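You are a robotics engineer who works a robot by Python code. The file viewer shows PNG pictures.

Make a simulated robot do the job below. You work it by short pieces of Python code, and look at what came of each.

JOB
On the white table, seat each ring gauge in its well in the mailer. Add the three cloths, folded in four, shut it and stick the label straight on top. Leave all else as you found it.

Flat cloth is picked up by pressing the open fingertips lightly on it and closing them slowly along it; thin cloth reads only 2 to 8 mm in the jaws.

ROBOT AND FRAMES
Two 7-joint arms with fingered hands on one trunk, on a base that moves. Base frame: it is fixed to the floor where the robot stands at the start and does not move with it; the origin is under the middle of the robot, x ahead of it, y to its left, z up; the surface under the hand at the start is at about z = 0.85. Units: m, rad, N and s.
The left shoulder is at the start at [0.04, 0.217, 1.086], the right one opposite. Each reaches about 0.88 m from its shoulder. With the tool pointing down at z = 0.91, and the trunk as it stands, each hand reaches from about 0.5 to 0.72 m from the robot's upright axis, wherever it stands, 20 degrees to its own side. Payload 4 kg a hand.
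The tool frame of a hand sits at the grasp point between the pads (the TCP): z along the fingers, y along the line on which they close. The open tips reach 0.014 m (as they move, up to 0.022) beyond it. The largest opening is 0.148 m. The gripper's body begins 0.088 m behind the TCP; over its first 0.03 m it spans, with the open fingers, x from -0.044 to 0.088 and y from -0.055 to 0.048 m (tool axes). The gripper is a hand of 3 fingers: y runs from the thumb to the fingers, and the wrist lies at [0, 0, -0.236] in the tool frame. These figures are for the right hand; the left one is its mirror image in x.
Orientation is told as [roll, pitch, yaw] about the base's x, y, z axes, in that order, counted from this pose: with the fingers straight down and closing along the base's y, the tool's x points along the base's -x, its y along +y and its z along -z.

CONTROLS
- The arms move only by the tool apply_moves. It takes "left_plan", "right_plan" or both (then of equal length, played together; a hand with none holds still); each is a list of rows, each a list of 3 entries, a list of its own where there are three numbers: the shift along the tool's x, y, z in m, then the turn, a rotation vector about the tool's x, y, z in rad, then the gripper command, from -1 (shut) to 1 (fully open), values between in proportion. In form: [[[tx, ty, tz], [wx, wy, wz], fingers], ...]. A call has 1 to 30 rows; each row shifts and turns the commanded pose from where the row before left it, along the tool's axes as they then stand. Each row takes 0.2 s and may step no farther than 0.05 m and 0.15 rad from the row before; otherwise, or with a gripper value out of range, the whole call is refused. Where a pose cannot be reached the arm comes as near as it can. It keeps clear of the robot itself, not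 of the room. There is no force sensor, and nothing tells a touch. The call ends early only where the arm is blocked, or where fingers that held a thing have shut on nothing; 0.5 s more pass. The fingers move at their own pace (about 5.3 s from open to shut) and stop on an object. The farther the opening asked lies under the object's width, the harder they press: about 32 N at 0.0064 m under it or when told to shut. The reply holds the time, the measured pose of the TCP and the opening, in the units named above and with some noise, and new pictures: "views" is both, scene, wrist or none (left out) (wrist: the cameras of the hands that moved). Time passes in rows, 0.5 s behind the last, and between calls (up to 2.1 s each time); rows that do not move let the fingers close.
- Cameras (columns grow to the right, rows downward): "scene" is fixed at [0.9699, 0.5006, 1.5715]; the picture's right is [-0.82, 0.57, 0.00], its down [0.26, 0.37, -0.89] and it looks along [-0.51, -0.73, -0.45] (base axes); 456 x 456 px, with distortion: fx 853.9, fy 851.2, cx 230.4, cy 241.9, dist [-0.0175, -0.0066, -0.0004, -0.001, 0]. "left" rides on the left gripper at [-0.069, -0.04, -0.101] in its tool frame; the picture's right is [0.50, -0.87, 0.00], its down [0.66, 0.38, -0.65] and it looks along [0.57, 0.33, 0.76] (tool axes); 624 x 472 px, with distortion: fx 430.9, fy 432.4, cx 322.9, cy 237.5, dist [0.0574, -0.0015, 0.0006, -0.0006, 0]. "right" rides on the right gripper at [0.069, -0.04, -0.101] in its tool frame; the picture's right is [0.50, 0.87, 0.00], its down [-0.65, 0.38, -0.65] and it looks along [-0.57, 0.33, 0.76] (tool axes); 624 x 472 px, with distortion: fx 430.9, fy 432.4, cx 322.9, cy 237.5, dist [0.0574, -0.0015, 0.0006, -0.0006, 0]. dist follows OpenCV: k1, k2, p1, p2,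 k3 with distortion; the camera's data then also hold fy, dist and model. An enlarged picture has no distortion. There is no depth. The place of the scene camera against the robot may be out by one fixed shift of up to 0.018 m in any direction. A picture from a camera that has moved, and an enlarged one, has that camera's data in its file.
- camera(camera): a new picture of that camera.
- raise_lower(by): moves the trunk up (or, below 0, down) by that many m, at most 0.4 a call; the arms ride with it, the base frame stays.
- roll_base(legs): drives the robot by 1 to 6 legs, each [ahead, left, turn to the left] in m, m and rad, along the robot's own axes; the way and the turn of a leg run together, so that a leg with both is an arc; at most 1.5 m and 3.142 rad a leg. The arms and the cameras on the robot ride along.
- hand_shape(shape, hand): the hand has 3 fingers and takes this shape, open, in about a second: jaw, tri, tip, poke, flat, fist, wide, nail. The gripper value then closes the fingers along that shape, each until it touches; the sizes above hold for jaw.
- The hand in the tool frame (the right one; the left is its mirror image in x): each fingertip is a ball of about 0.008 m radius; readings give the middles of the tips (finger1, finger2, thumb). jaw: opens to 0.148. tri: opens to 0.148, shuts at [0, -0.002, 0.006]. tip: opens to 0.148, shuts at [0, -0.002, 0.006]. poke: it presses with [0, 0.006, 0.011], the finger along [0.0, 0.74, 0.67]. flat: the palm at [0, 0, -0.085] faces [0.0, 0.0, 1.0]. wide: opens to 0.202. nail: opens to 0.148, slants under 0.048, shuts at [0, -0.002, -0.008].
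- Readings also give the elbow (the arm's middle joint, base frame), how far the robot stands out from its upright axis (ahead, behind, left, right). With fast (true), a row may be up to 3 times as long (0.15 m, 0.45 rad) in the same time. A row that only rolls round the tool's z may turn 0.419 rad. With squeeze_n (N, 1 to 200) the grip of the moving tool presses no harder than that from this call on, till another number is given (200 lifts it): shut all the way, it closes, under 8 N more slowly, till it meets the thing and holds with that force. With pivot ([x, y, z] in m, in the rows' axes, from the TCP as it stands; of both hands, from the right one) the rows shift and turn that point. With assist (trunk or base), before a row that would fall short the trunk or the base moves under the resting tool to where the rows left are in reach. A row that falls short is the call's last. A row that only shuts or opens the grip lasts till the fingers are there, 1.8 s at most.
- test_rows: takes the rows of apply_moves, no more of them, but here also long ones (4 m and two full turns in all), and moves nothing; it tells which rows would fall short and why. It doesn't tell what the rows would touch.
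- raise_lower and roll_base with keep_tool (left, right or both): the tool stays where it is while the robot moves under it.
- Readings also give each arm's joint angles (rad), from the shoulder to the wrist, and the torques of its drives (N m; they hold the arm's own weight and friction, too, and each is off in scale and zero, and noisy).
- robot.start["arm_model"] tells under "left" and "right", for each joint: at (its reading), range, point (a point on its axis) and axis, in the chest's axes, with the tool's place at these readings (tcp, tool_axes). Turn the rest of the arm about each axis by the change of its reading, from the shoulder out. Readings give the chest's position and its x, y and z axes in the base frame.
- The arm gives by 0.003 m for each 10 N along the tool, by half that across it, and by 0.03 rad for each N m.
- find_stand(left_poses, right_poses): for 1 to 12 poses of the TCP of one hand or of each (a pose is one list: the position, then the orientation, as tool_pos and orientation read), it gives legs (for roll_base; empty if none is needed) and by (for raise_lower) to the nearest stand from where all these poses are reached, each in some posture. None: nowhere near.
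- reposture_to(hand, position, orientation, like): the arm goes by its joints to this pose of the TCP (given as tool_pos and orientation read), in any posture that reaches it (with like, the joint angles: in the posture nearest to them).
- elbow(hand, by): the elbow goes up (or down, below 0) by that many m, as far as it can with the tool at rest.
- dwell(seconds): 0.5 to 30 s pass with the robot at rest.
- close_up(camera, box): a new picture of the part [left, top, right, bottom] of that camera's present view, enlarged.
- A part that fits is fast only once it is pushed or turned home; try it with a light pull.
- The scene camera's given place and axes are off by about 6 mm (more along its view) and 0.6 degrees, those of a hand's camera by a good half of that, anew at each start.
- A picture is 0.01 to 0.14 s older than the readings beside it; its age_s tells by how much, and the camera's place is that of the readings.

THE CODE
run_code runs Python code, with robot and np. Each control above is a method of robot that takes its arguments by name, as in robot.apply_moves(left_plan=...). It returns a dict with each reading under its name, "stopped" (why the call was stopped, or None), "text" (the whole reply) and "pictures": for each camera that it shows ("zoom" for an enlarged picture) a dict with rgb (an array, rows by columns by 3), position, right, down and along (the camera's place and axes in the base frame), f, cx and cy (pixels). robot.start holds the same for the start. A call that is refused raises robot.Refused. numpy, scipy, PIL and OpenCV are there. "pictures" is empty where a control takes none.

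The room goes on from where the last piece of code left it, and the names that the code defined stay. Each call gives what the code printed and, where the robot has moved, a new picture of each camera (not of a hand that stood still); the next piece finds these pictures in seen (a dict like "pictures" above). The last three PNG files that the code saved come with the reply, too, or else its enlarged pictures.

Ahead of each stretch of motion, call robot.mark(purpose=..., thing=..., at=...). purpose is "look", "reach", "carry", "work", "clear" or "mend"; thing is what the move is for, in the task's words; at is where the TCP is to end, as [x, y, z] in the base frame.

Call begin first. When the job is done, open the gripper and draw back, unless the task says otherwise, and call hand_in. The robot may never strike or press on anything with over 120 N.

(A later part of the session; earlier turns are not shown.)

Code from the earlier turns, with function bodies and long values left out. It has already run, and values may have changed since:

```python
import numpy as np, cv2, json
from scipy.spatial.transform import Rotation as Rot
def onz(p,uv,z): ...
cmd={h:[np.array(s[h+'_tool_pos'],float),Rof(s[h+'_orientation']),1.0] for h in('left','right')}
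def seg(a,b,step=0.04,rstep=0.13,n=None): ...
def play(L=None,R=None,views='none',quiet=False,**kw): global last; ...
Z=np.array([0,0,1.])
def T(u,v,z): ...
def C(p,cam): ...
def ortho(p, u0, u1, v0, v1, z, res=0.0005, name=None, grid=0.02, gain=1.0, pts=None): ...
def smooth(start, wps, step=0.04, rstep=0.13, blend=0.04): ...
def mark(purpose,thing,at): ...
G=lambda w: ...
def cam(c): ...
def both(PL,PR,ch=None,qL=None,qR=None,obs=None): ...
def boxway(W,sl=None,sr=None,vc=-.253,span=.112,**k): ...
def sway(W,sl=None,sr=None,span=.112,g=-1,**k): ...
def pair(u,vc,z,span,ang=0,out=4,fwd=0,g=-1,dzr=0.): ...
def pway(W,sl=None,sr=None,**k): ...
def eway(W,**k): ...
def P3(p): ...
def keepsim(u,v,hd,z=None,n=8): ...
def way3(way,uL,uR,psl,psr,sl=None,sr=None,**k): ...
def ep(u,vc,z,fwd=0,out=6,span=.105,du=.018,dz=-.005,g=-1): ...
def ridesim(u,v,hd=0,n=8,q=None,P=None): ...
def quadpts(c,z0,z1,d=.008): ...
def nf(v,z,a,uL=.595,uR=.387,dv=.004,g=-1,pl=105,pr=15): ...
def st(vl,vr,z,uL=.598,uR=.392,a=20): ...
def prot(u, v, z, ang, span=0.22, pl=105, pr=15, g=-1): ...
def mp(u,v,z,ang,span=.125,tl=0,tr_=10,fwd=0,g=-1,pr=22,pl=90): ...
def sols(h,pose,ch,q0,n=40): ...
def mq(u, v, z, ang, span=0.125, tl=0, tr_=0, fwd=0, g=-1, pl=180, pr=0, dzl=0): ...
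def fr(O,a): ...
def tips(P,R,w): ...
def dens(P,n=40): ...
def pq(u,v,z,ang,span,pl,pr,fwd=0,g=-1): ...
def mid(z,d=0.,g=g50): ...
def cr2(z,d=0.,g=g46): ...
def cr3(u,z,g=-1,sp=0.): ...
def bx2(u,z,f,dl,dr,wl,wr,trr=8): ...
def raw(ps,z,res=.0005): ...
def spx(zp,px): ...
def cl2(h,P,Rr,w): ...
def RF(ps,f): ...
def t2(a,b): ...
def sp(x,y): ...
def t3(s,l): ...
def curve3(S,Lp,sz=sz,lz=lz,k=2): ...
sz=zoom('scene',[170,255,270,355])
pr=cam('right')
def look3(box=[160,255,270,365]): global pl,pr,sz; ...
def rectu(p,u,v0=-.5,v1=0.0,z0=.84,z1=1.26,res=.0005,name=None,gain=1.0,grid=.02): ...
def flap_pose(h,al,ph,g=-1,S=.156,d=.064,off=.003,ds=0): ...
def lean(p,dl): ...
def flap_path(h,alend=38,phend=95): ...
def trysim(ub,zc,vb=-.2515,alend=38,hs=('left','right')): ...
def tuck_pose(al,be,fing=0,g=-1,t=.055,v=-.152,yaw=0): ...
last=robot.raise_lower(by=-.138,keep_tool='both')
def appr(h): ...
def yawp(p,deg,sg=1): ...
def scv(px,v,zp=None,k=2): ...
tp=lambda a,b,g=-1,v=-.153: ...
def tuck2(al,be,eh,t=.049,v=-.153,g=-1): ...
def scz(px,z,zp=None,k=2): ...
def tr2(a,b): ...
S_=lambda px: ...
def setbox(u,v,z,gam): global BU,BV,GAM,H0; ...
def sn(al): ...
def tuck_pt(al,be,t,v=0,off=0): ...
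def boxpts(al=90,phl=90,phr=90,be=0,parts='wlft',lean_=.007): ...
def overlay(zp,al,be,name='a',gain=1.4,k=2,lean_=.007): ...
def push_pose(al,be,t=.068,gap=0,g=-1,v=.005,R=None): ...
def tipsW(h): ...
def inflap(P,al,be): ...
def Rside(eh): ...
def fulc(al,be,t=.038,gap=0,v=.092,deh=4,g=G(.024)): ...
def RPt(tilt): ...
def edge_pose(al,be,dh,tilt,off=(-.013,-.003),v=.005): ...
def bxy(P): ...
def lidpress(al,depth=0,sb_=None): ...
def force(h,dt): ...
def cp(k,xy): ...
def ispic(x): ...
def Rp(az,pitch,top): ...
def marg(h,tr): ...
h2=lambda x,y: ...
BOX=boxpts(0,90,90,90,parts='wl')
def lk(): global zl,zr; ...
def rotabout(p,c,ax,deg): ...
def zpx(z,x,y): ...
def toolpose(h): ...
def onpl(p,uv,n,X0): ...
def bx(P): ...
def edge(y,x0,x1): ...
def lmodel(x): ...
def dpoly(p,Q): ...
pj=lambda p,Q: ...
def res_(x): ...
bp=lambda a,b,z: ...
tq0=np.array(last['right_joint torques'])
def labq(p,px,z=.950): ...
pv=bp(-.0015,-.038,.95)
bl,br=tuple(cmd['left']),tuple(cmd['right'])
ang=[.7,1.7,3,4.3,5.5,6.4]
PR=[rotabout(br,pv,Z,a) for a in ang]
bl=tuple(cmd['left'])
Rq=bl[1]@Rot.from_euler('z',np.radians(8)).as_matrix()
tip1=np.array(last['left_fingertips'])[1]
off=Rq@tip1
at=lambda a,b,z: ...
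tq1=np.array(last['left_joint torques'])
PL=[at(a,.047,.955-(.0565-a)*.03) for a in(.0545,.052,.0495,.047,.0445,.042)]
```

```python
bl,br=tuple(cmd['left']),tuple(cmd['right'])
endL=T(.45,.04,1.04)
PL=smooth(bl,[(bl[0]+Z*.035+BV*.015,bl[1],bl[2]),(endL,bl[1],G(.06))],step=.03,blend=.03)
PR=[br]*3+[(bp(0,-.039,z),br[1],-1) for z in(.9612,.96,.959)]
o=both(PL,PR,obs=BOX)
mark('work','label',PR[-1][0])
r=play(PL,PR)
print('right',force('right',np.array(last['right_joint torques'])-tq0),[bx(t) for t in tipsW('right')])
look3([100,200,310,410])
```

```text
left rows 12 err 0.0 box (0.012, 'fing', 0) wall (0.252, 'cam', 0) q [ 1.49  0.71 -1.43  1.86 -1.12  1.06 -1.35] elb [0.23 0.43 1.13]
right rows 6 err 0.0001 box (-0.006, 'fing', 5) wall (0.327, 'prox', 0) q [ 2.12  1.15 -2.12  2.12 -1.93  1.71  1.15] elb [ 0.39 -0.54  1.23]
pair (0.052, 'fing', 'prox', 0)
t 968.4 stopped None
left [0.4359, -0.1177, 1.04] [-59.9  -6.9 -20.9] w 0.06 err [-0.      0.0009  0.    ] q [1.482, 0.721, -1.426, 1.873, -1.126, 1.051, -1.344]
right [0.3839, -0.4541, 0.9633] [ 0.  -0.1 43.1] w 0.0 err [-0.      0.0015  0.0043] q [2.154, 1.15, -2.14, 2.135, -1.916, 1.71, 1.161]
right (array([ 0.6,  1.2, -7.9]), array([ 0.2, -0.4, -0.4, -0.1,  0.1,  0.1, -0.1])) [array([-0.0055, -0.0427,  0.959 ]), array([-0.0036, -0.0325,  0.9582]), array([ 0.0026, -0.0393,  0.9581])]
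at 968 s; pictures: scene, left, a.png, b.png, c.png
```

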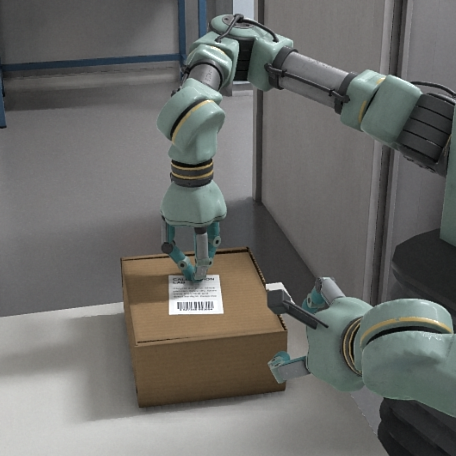

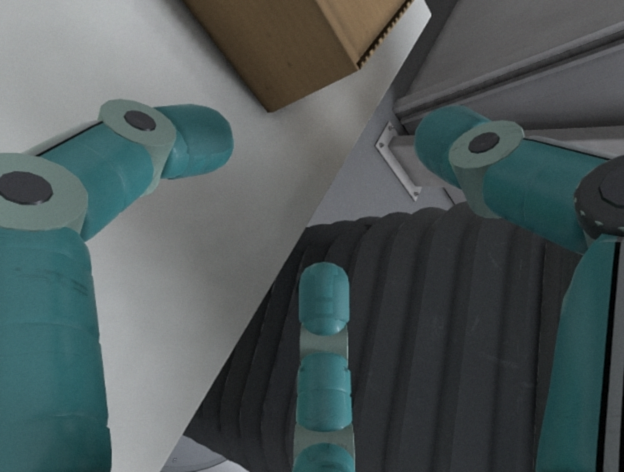

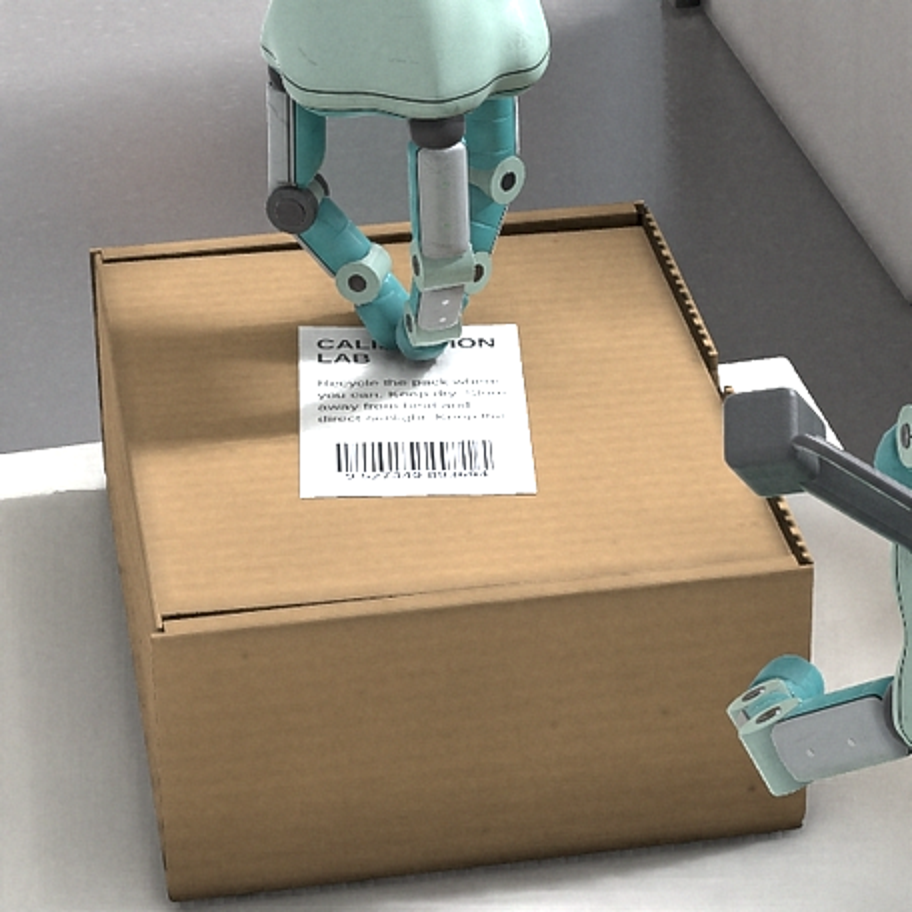

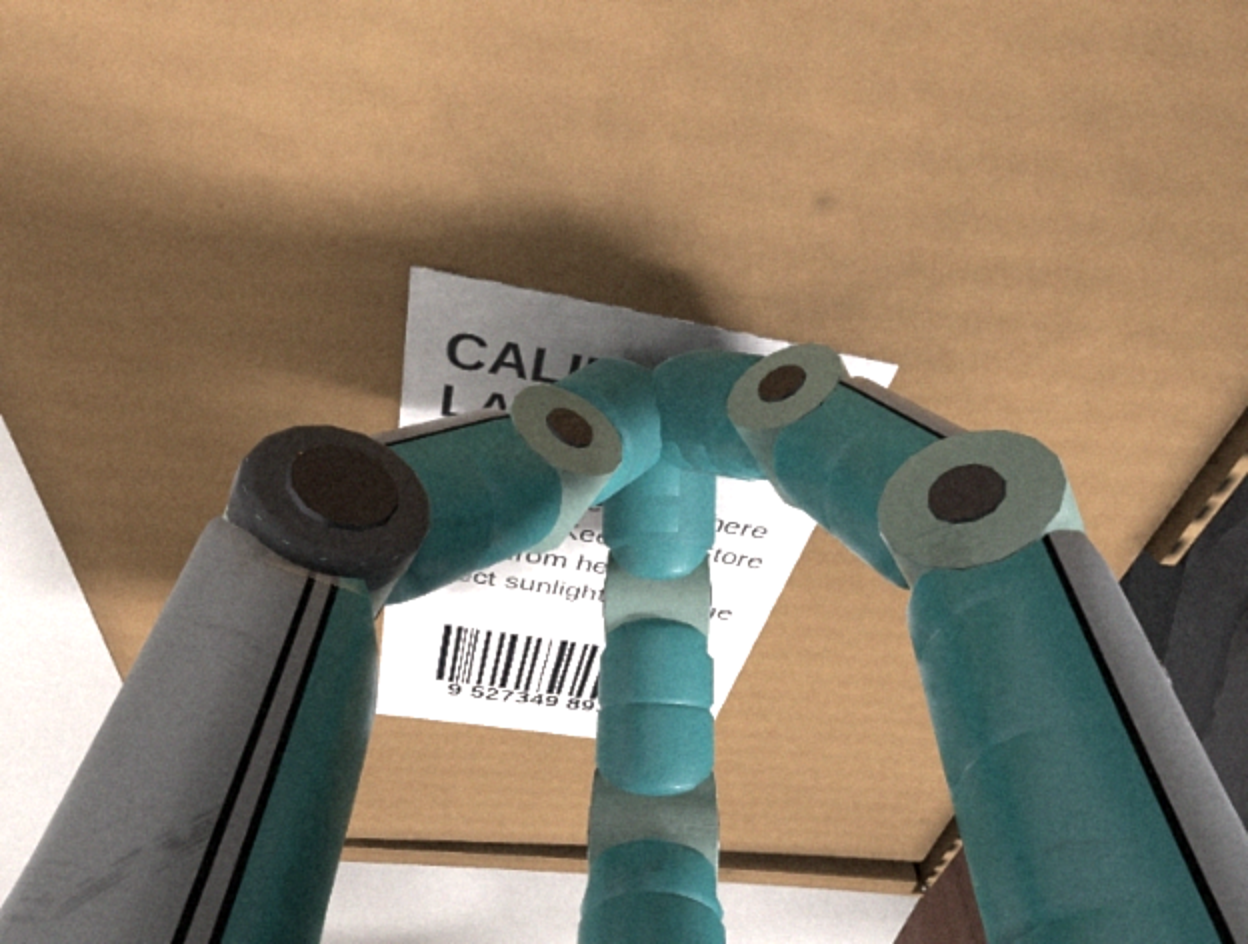

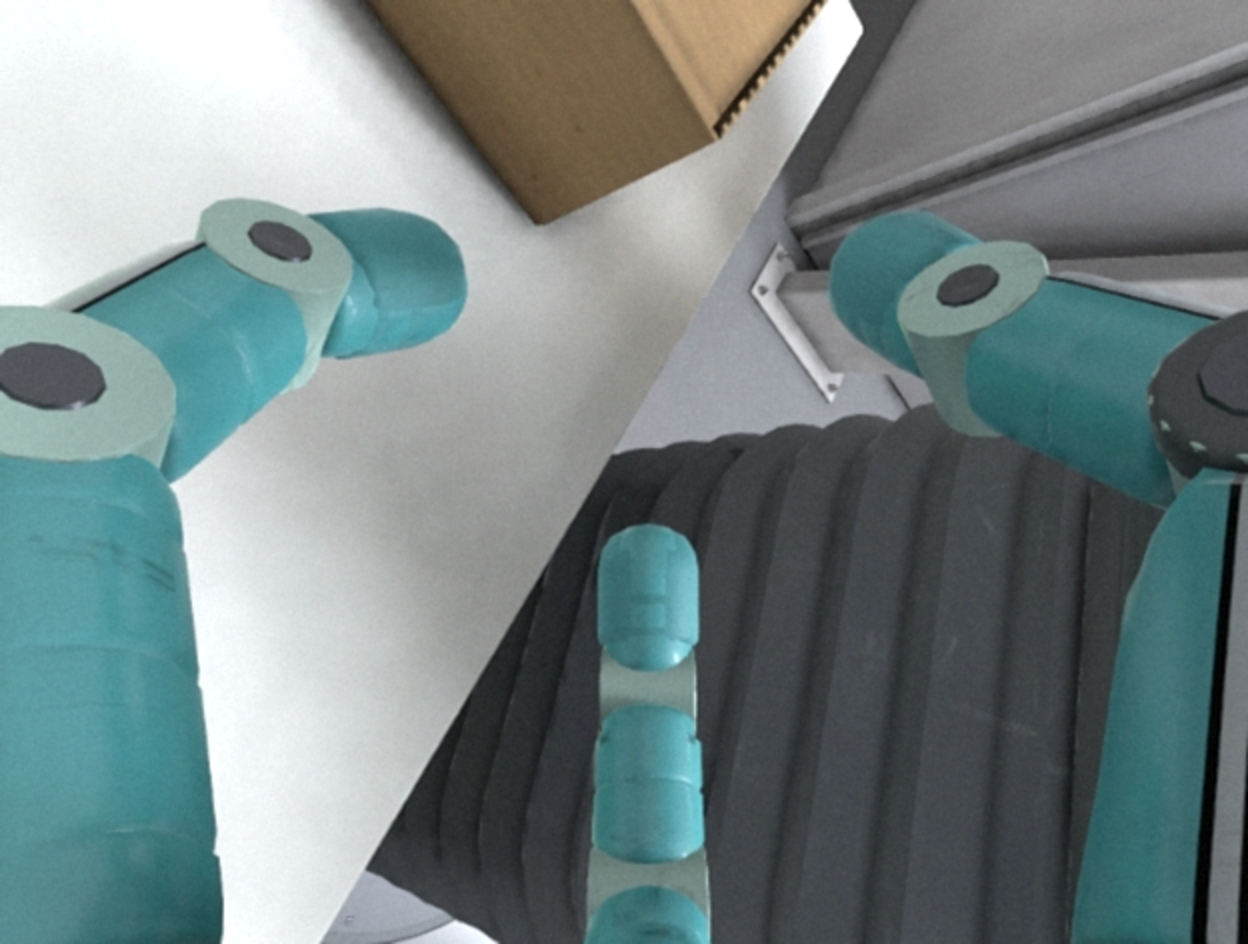

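```python
br=tuple(cmd['right'])
cl=lambda b:(bp(.0055+(b-.0045)*.115,b,.959),br[1],-1)
PR=[cl(b) for b in(-.035,-.028,-.019,-.010,-.002,.004,.0055,.0065)]
mark('work','label',cl(.046)[0])
r=play(None,PR)
print('right',force('right',np.array(last['right_joint torques'])-tq0),[bx(t) for t in tipsW('right')])
look3([100,200,310,410])
```

```text
t 970.2 stopped None
right [0.4063, -0.4159, 0.9634] [ 0.   0.  43.1] w 0.0 err [-0.0011  0.0003  0.0044] q [2.082, 1.023, -2.079, 2.1, -1.881, 1.663, 1.267]
right (array([ 1.8, -0.1, -4.9]), array([ 0.2,  0. , -0.3, -0.2,  0.5, -0.4, -0.1])) [array([-0.0003,  0.0013,  0.9591]), array([0.0017, 0.0114, 0.9583]), array([0.0078, 0.0047, 0.9582])]
at 970 s; pictures: scene, right, a.png, b.png, c.png
```

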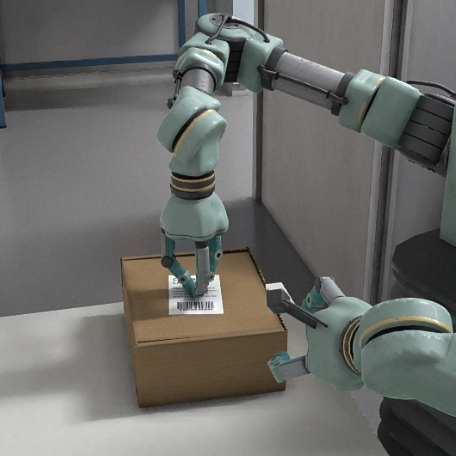

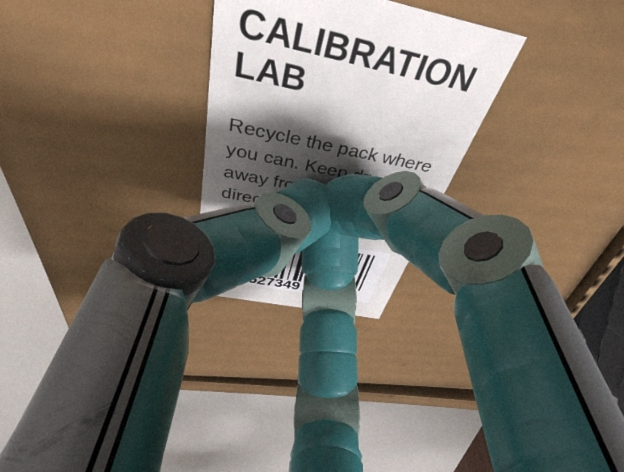

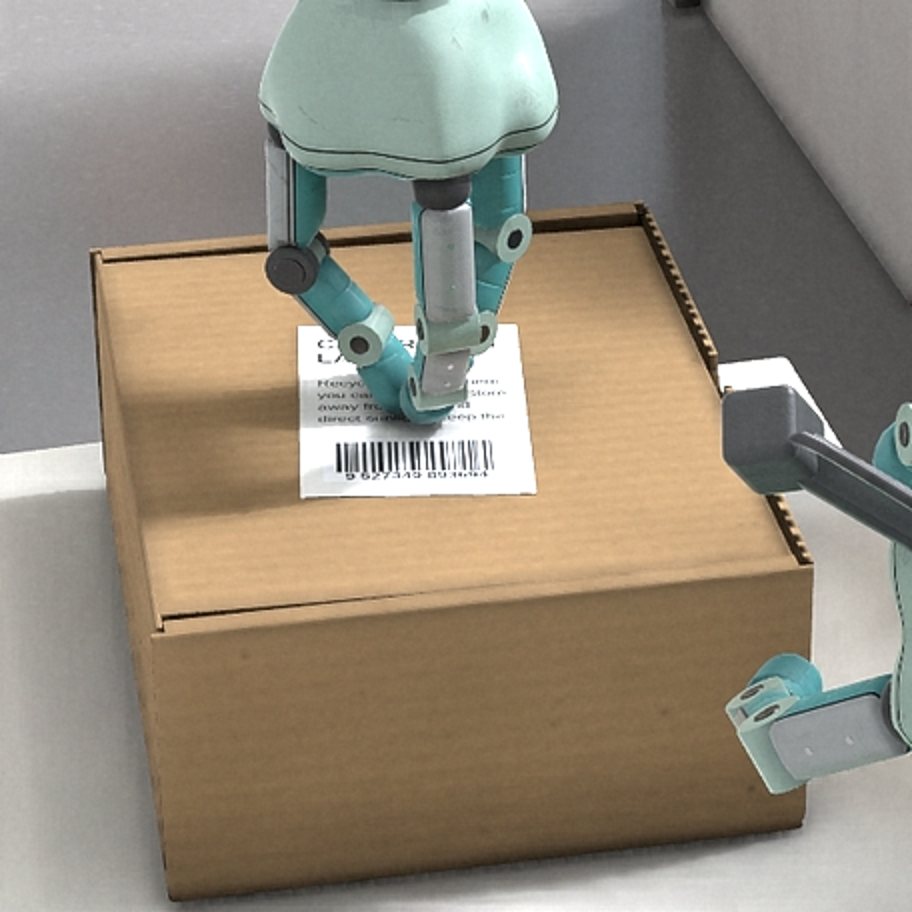

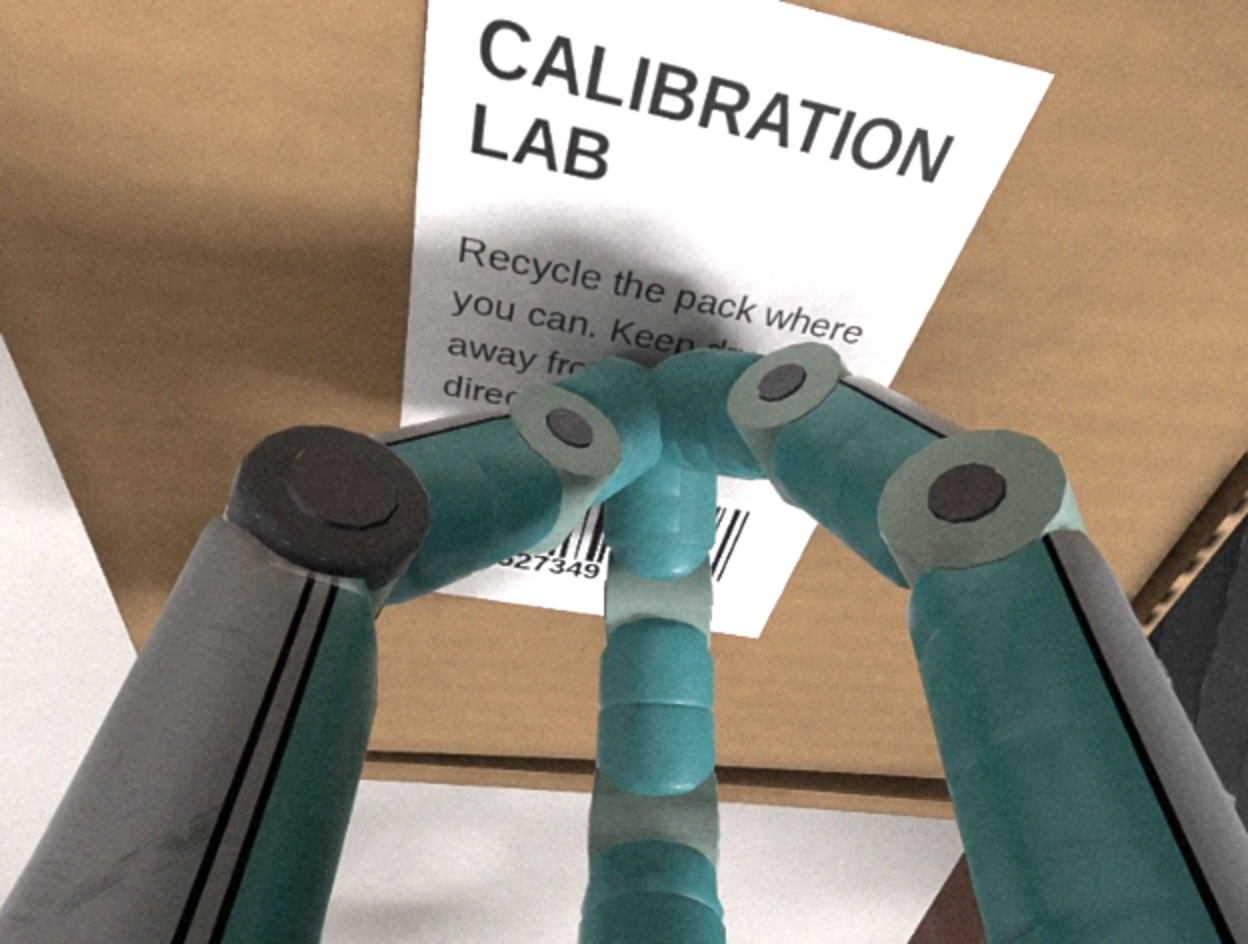

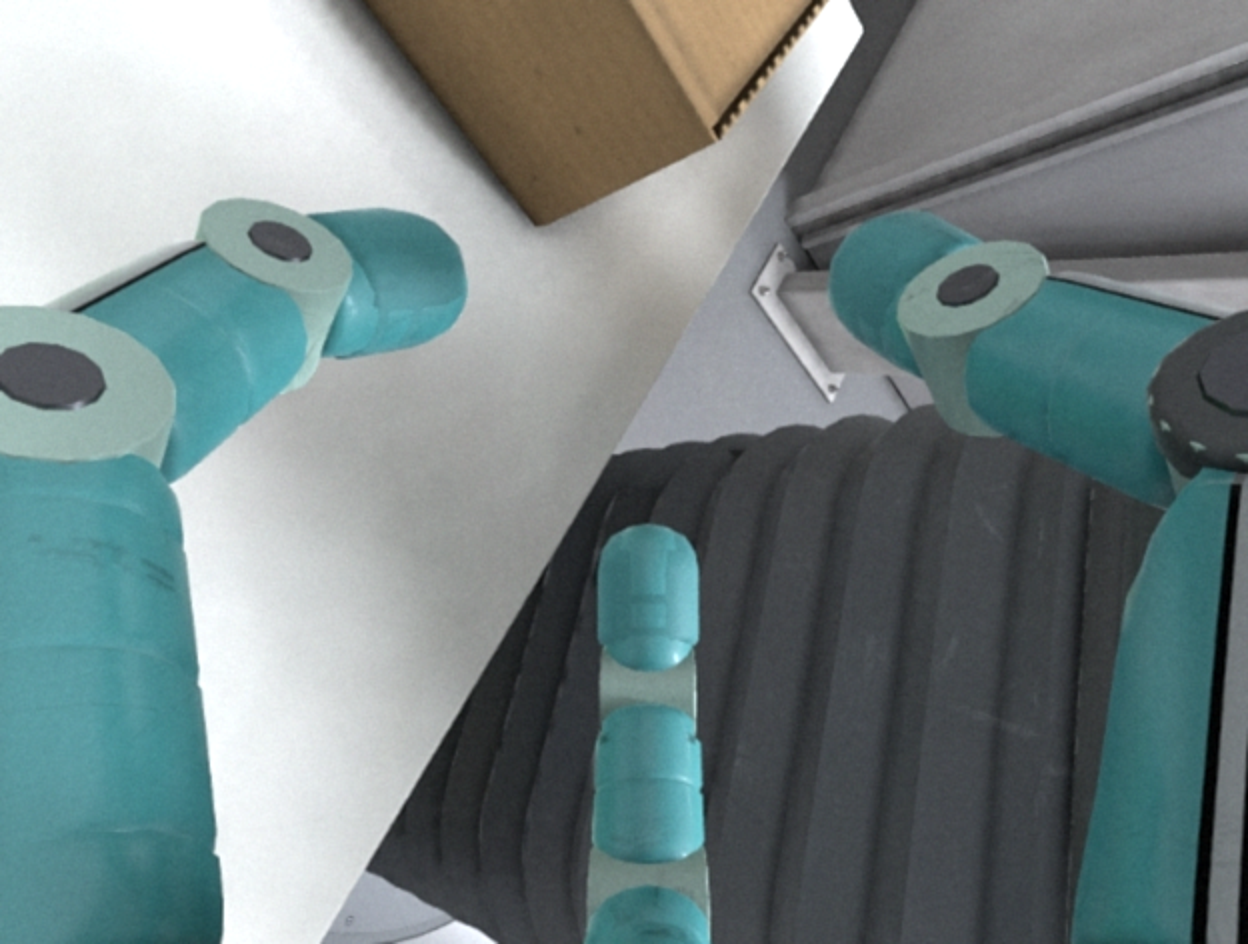

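```python
br=tuple(cmd['right'])
lp=lambda a,b,z:(bp(.0055+a*.993+b*.115,.0045-a*.115+b*.993,z),br[1],-1)
W=[lp(0,.042,.959),lp(-.024,.042,.9596),lp(-.024,-.042,.9596),lp(0,-.042,.959),lp(.024,-.042,.9574),lp(.024,.042,.9574)]
PR=[];a=br
for w_ in W: PR+=seg(a,w_,step=.011);a=w_
PR+=[a]
o=both([tuple(cmd['left'])],PR,obs=BOX)
mark('work','label',a[0])
r=play(None,PR)
print('right',force('right',np.array(last['right_joint torques'])-tq0),[bx(t) for t in tipsW('right')])
look3([100,200,310,410])
```

```text
left rows 1 err 0.0001 box (0.167, 'fing', 0) wall (0.381, 'cam', 0) q [ 1.48  0.71 -1.43  1.85 -1.13  1.06 -1.35] elb [0.23 0.43 1.13]
right rows 30 err 0.0001 box (-0.008, 'fing', 21) wall (0.289, 'prox', 29) q [ 2.01  0.9  -2.05  1.94 -1.85  1.61  1.25] elb [ 0.45 -0.47  1.25]
pair (0.173, 'fing', 'palm', 6)
t 976.5 stopped None
right [0.4471, -0.3936, 0.9638] [-0.2  0.  42.9] w 0.0 err [-0.0011  0.0002  0.0064] q [2.03, 0.901, -2.049, 1.962, -1.845, 1.635, 1.262]
right (array([-0.2, -0.2, -5.5]), array([ 0.3,  0.3, -0.4,  0.3,  0.3, -0.9, -0. ])) [array([0.0281, 0.0381, 0.9595]), array([0.0304, 0.049 , 0.9589]), array([0.0363, 0.0414, 0.9586])]
at 977 s; pictures: scene, right, a.png, b.png, c.png
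```

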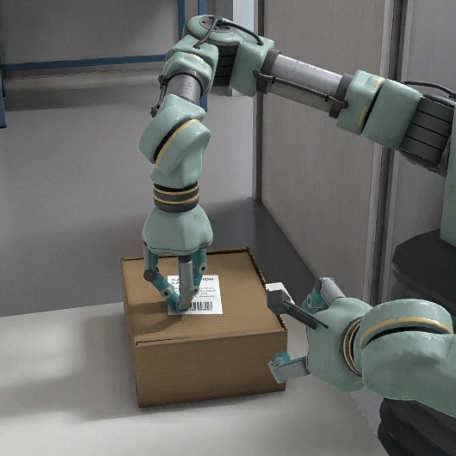

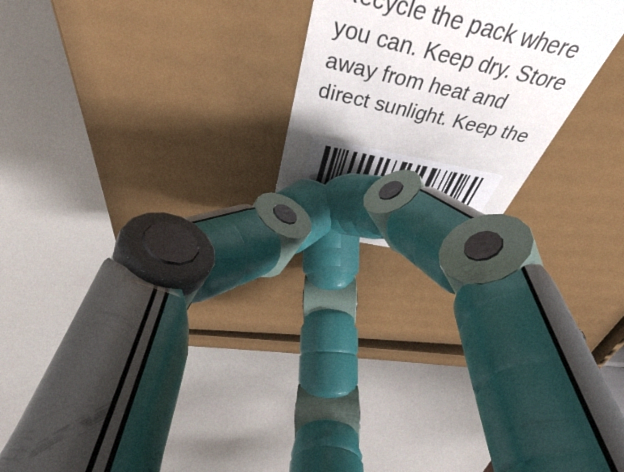

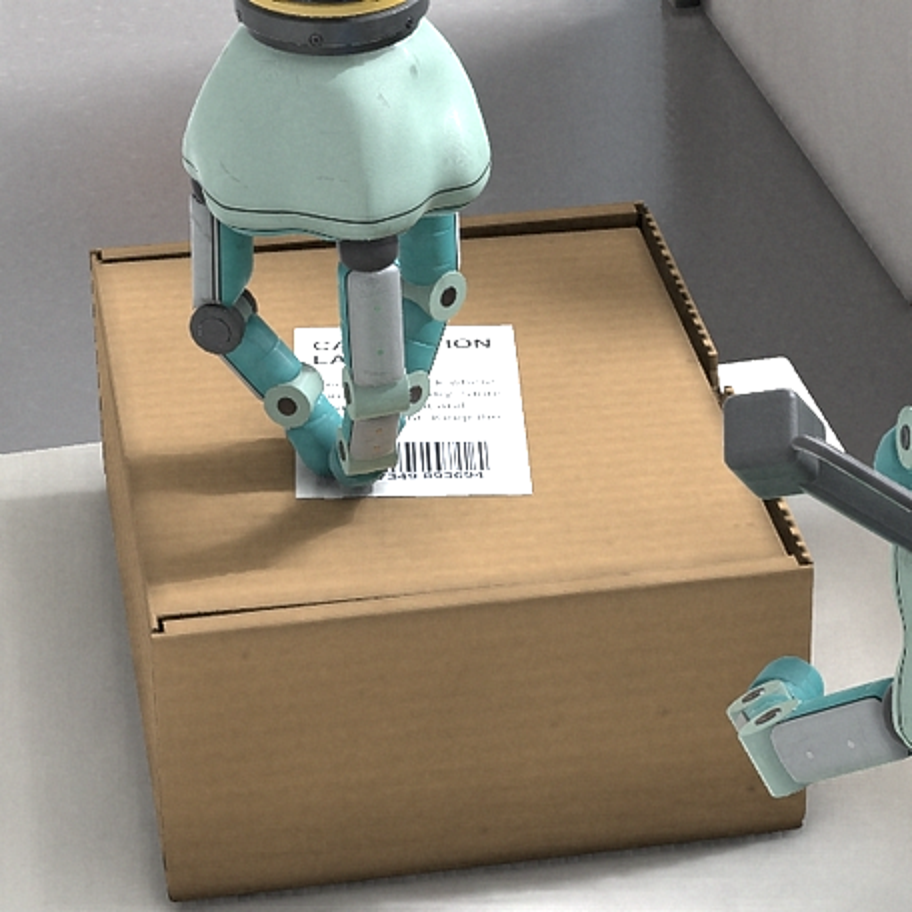

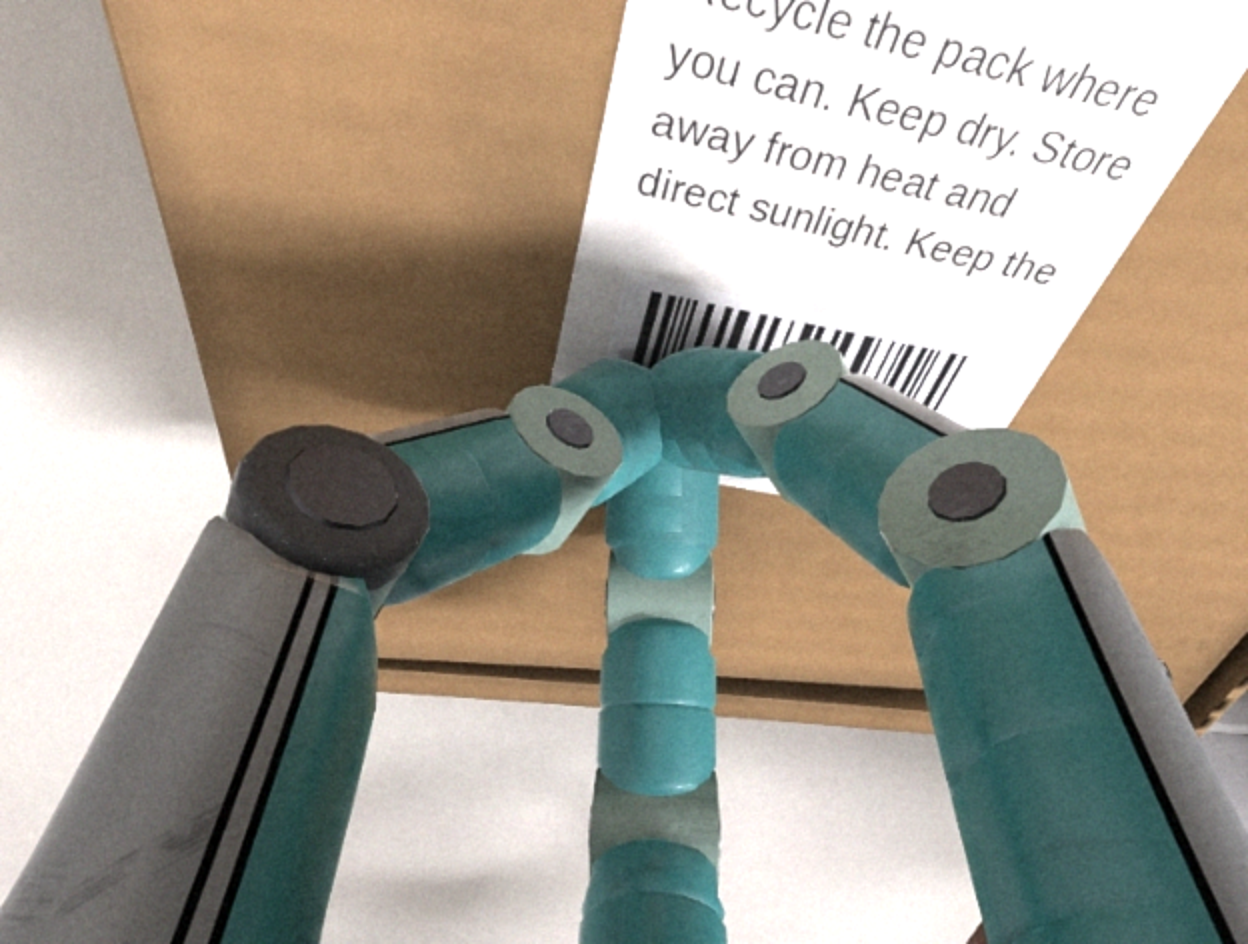

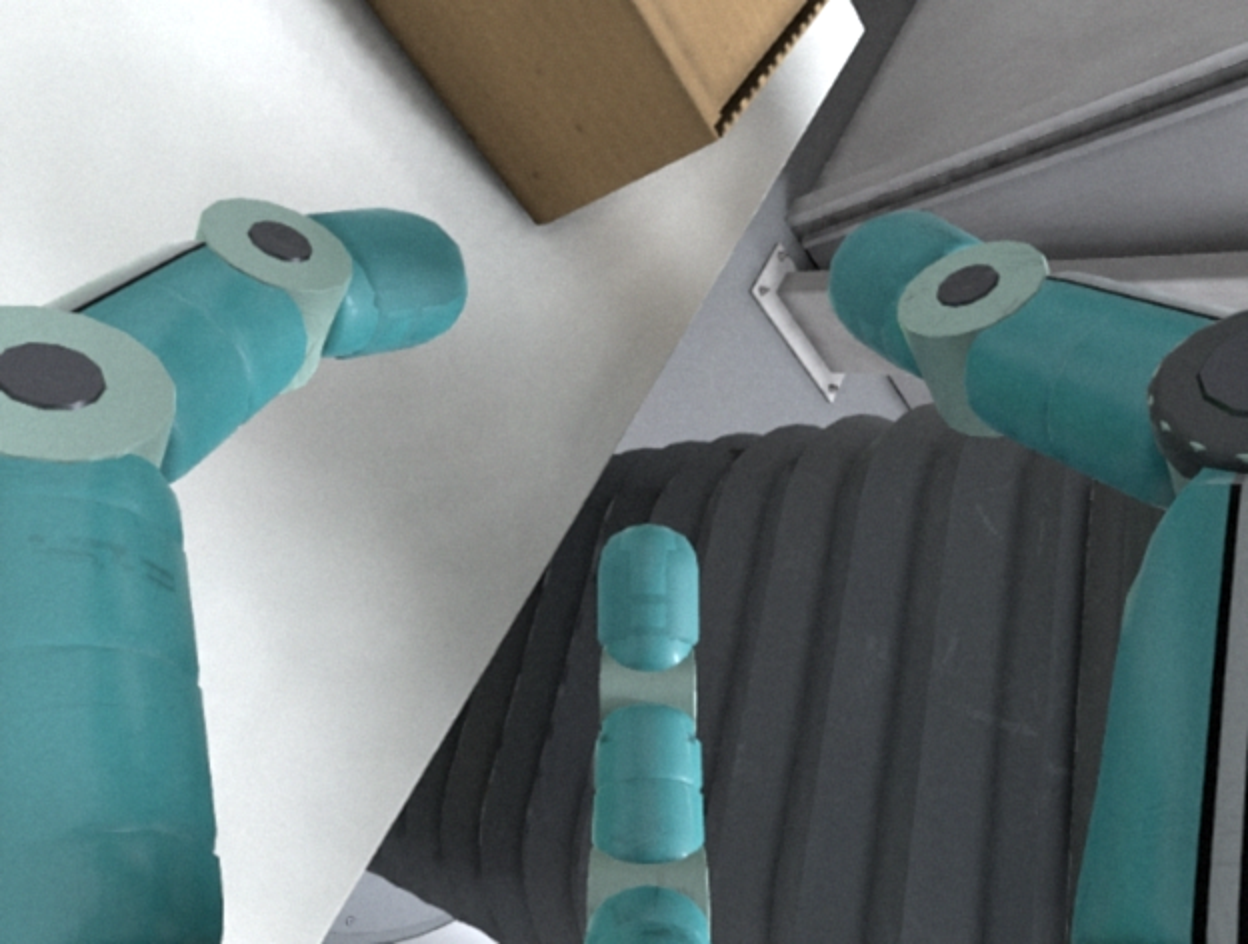

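```python
br=tuple(cmd['right']);endR=T(.44,-.37,1.13)
p1=(br[0]-BU*.005+Z*.001,br[1],-1)
PR=[p1]+smooth(p1,[(p1[0]+Z*.05-BU*.005,br[1],G(.02)),(endR,br[1],G(.09))],step=.03,blend=.03)
o=both([tuple(cmd['left'])],PR,obs=BOX)
mark('clear','label',endR)
r=play(None,PR)
look3([100,200,310,410])
```

```text
left rows 1 err 0.0001 box (0.167, 'fing', 0) wall (0.381, 'cam', 0) q [ 1.48  0.71 -1.43  1.85 -1.13  1.06 -1.35] elb [0.23 0.43 1.13]
right rows 12 err 0.0001 box (-0.007, 'fing', 0) wall (0.294, 'prox', 0) q [ 2.8   1.3  -2.21  2.12 -1.96  2.44  0.65] elb [ 0.31 -0.59  1.26]
pair (0.177, 'fing', 'prox', 3)
t 979.5 stopped None
right [0.284, -0.498, 1.1306] [ 0.  -0.2 43. ] w 0.089 err [-0.0003  0.0017  0.0006] q [2.709, 1.318, -2.07, 2.138, -2.002, 2.51, 0.642]
at 980 s; pictures: scene, right, a.png, b.png, c.png
```

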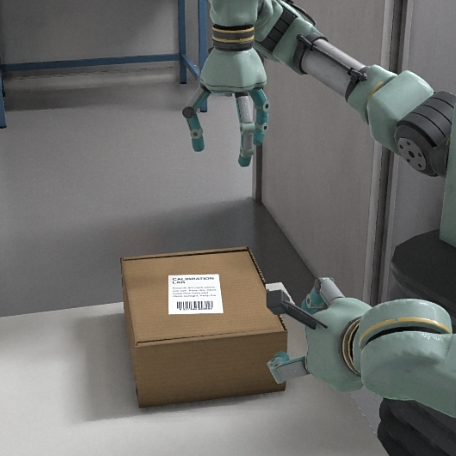

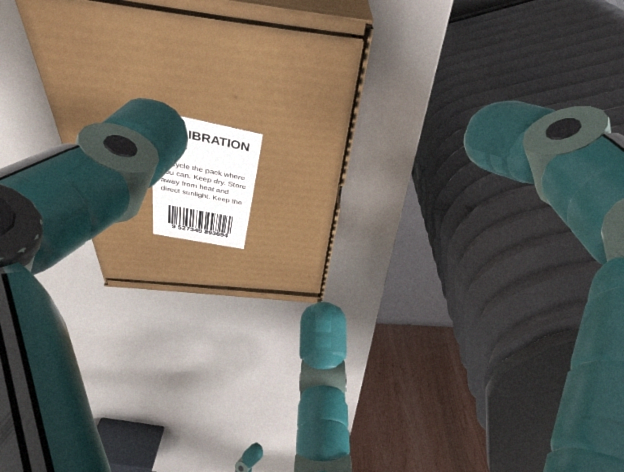

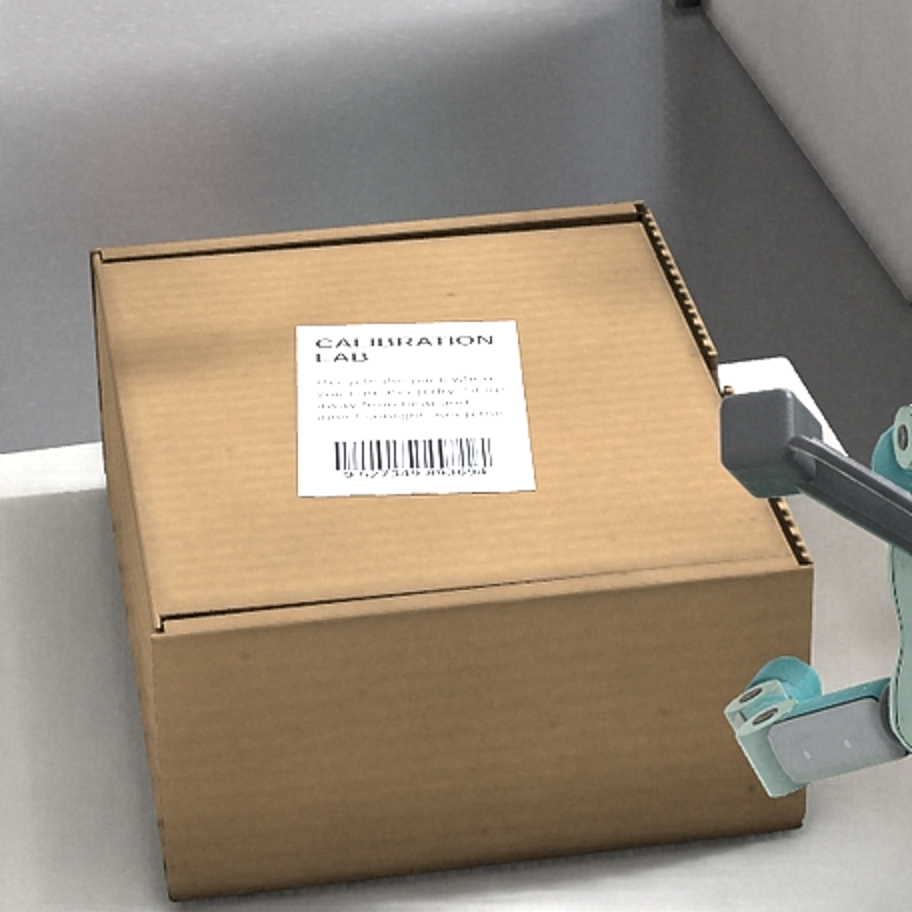

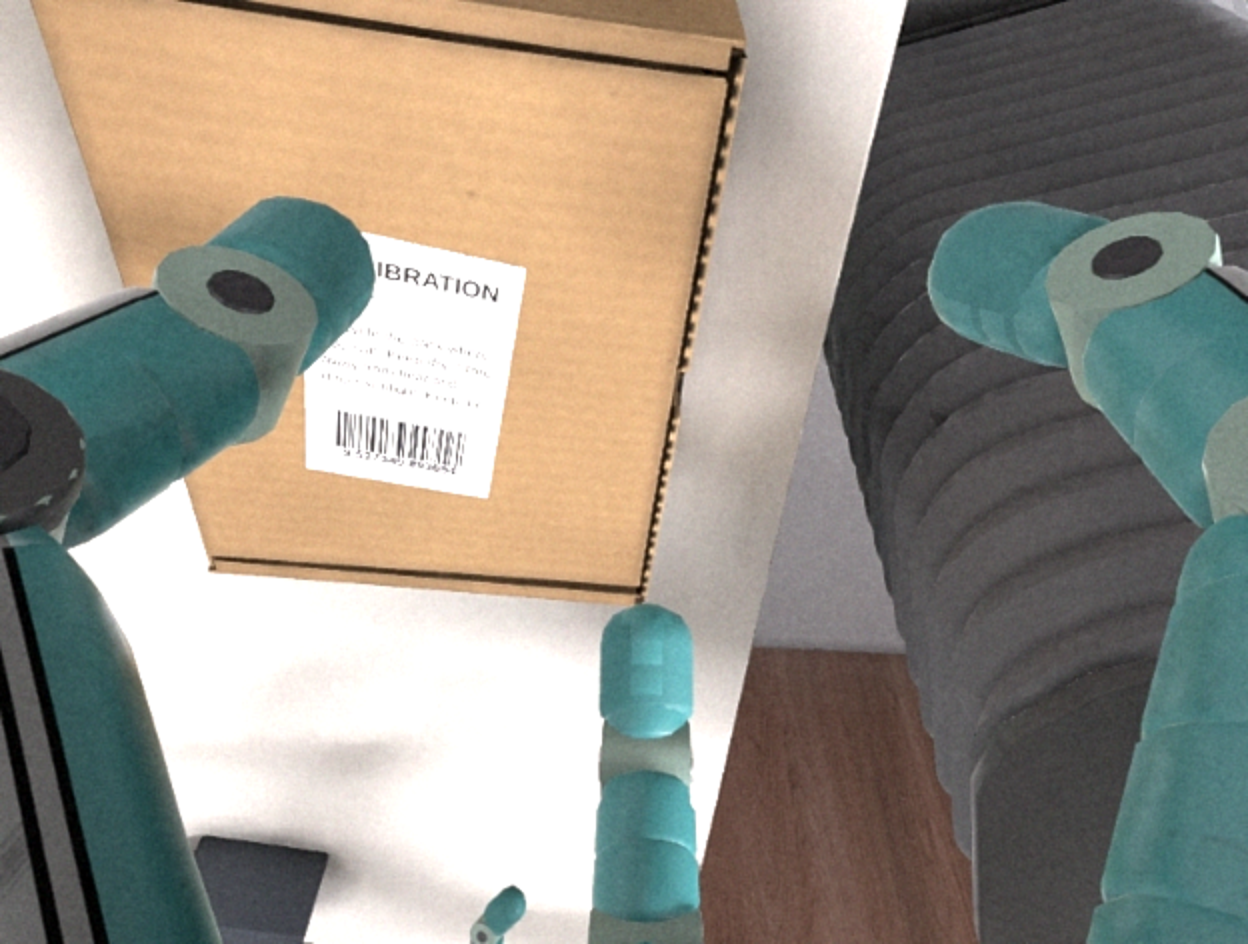

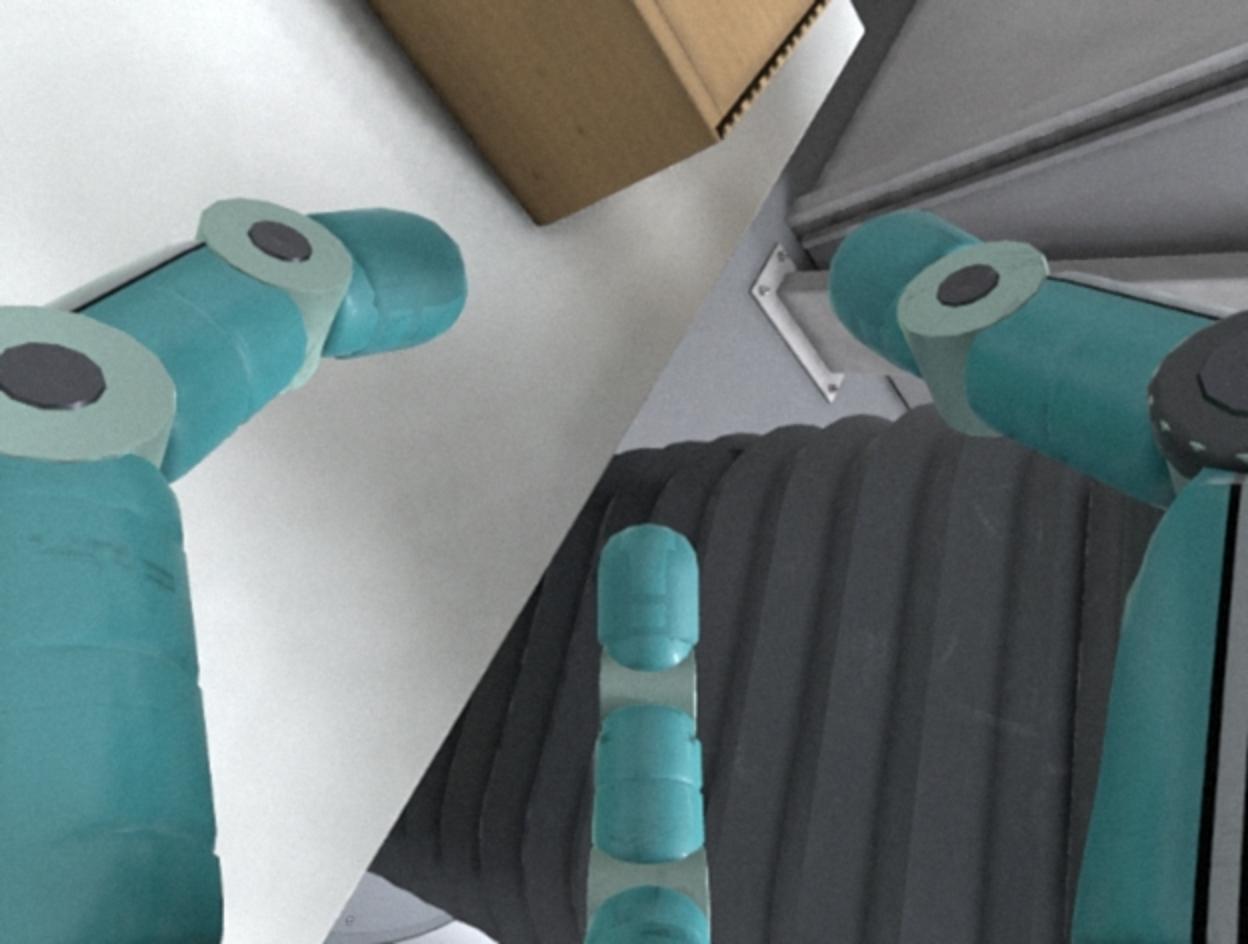

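```python
prc=C(pr,'right')
Q=np.array([bx(np.ravel(onz(prc,h2(*q),.951))) for q in[(526,268),(489,498),(306,468),(363,231)]]);print(Q)
Wl=np.array([bx(np.ravel(onz(prc,h2(*q),.951))) for q in[(727,79),(640,586),(216,557)]]);print(Wl)
an=lambda a,b:np.degrees(np.arctan2(a[1]-b[1],a[0]-b[0]))
print('right cam: long side vs lid front edge',an(Q[1],Q[0])-an(Wl[1],Wl[0]),' short side vs lid side edge',an(Q[2],Q[1])-an(Wl[2],Wl[1]))
S=np.array([scz(q,.951,sz) for q in[(296,326),(515,320),(536,491),(298,496)]]);Bq=np.array([scz(q,.951,sz) for q in[(104,263),(640,223),(797,556),(162,617)]])
print('scene: ',an(S[3],S[0])-an(Bq[3],Bq[0]),an(S[2],S[1])-an(Bq[2],Bq[1]),an(S[0],S[1])-an(Bq[0],Bq[1]),an(S[3],S[2])-an(Bq[3],Bq[2]),'centre',S.mean(0)-Bq.mean(0))
ortho(prc,.39,.65,-.41,-.10,.951,res=.0003,name='a',grid=None,gain=1.1)
```

```text
[[-0.0401 -0.0491  0.951 ]
 [-0.0274  0.0642  0.951 ]
 [ 0.0495  0.0563  0.951 ]
 [ 0.0156 -0.0557  0.951 ]]
[[-0.0994 -0.1197  0.951 ]
 [-0.1002  0.1133  0.951 ]
 [ 0.0972  0.1169  0.951 ]]
right cam: long side vs lid front edge -6.592412317474583  short side vs lid side edge -6.9102581644832854
scene:  -6.611345582440364 -7.111983514097901 -5.95759311830461 -7.720469142999888 centre [0.005  0.0018 0.    ]
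at 980 s; pictures: a.png
```

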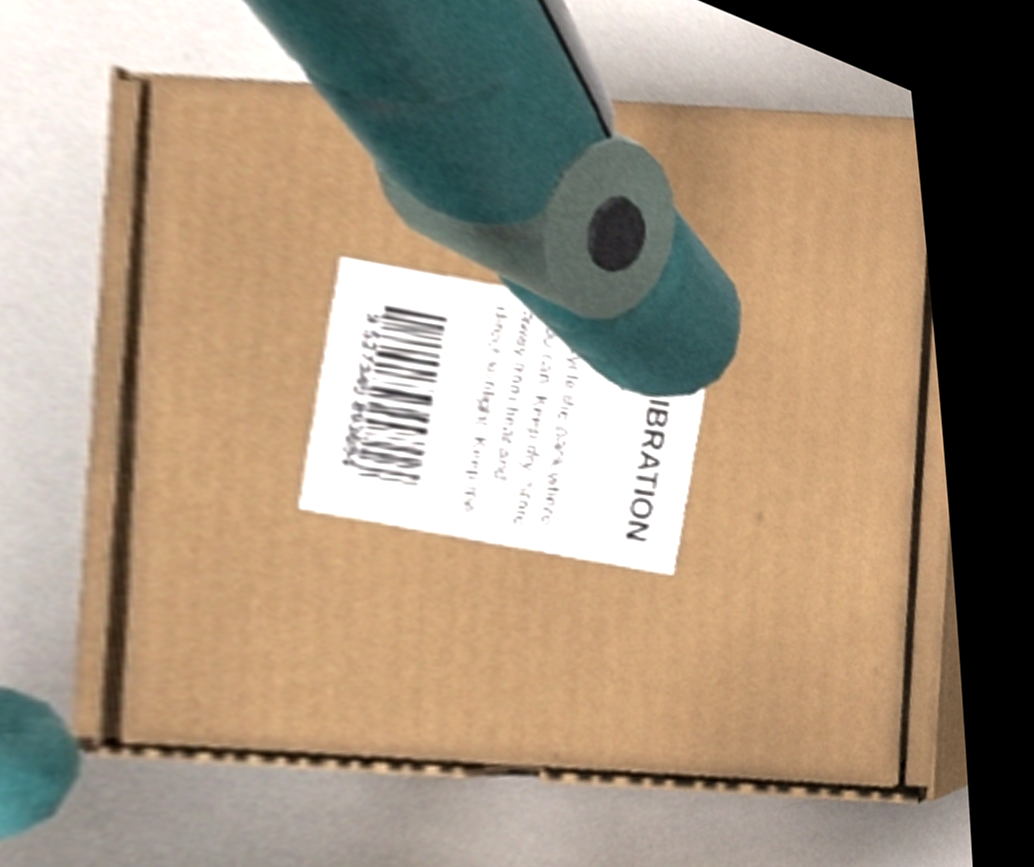

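Request:
hand_in()

```text
Handed in.
```

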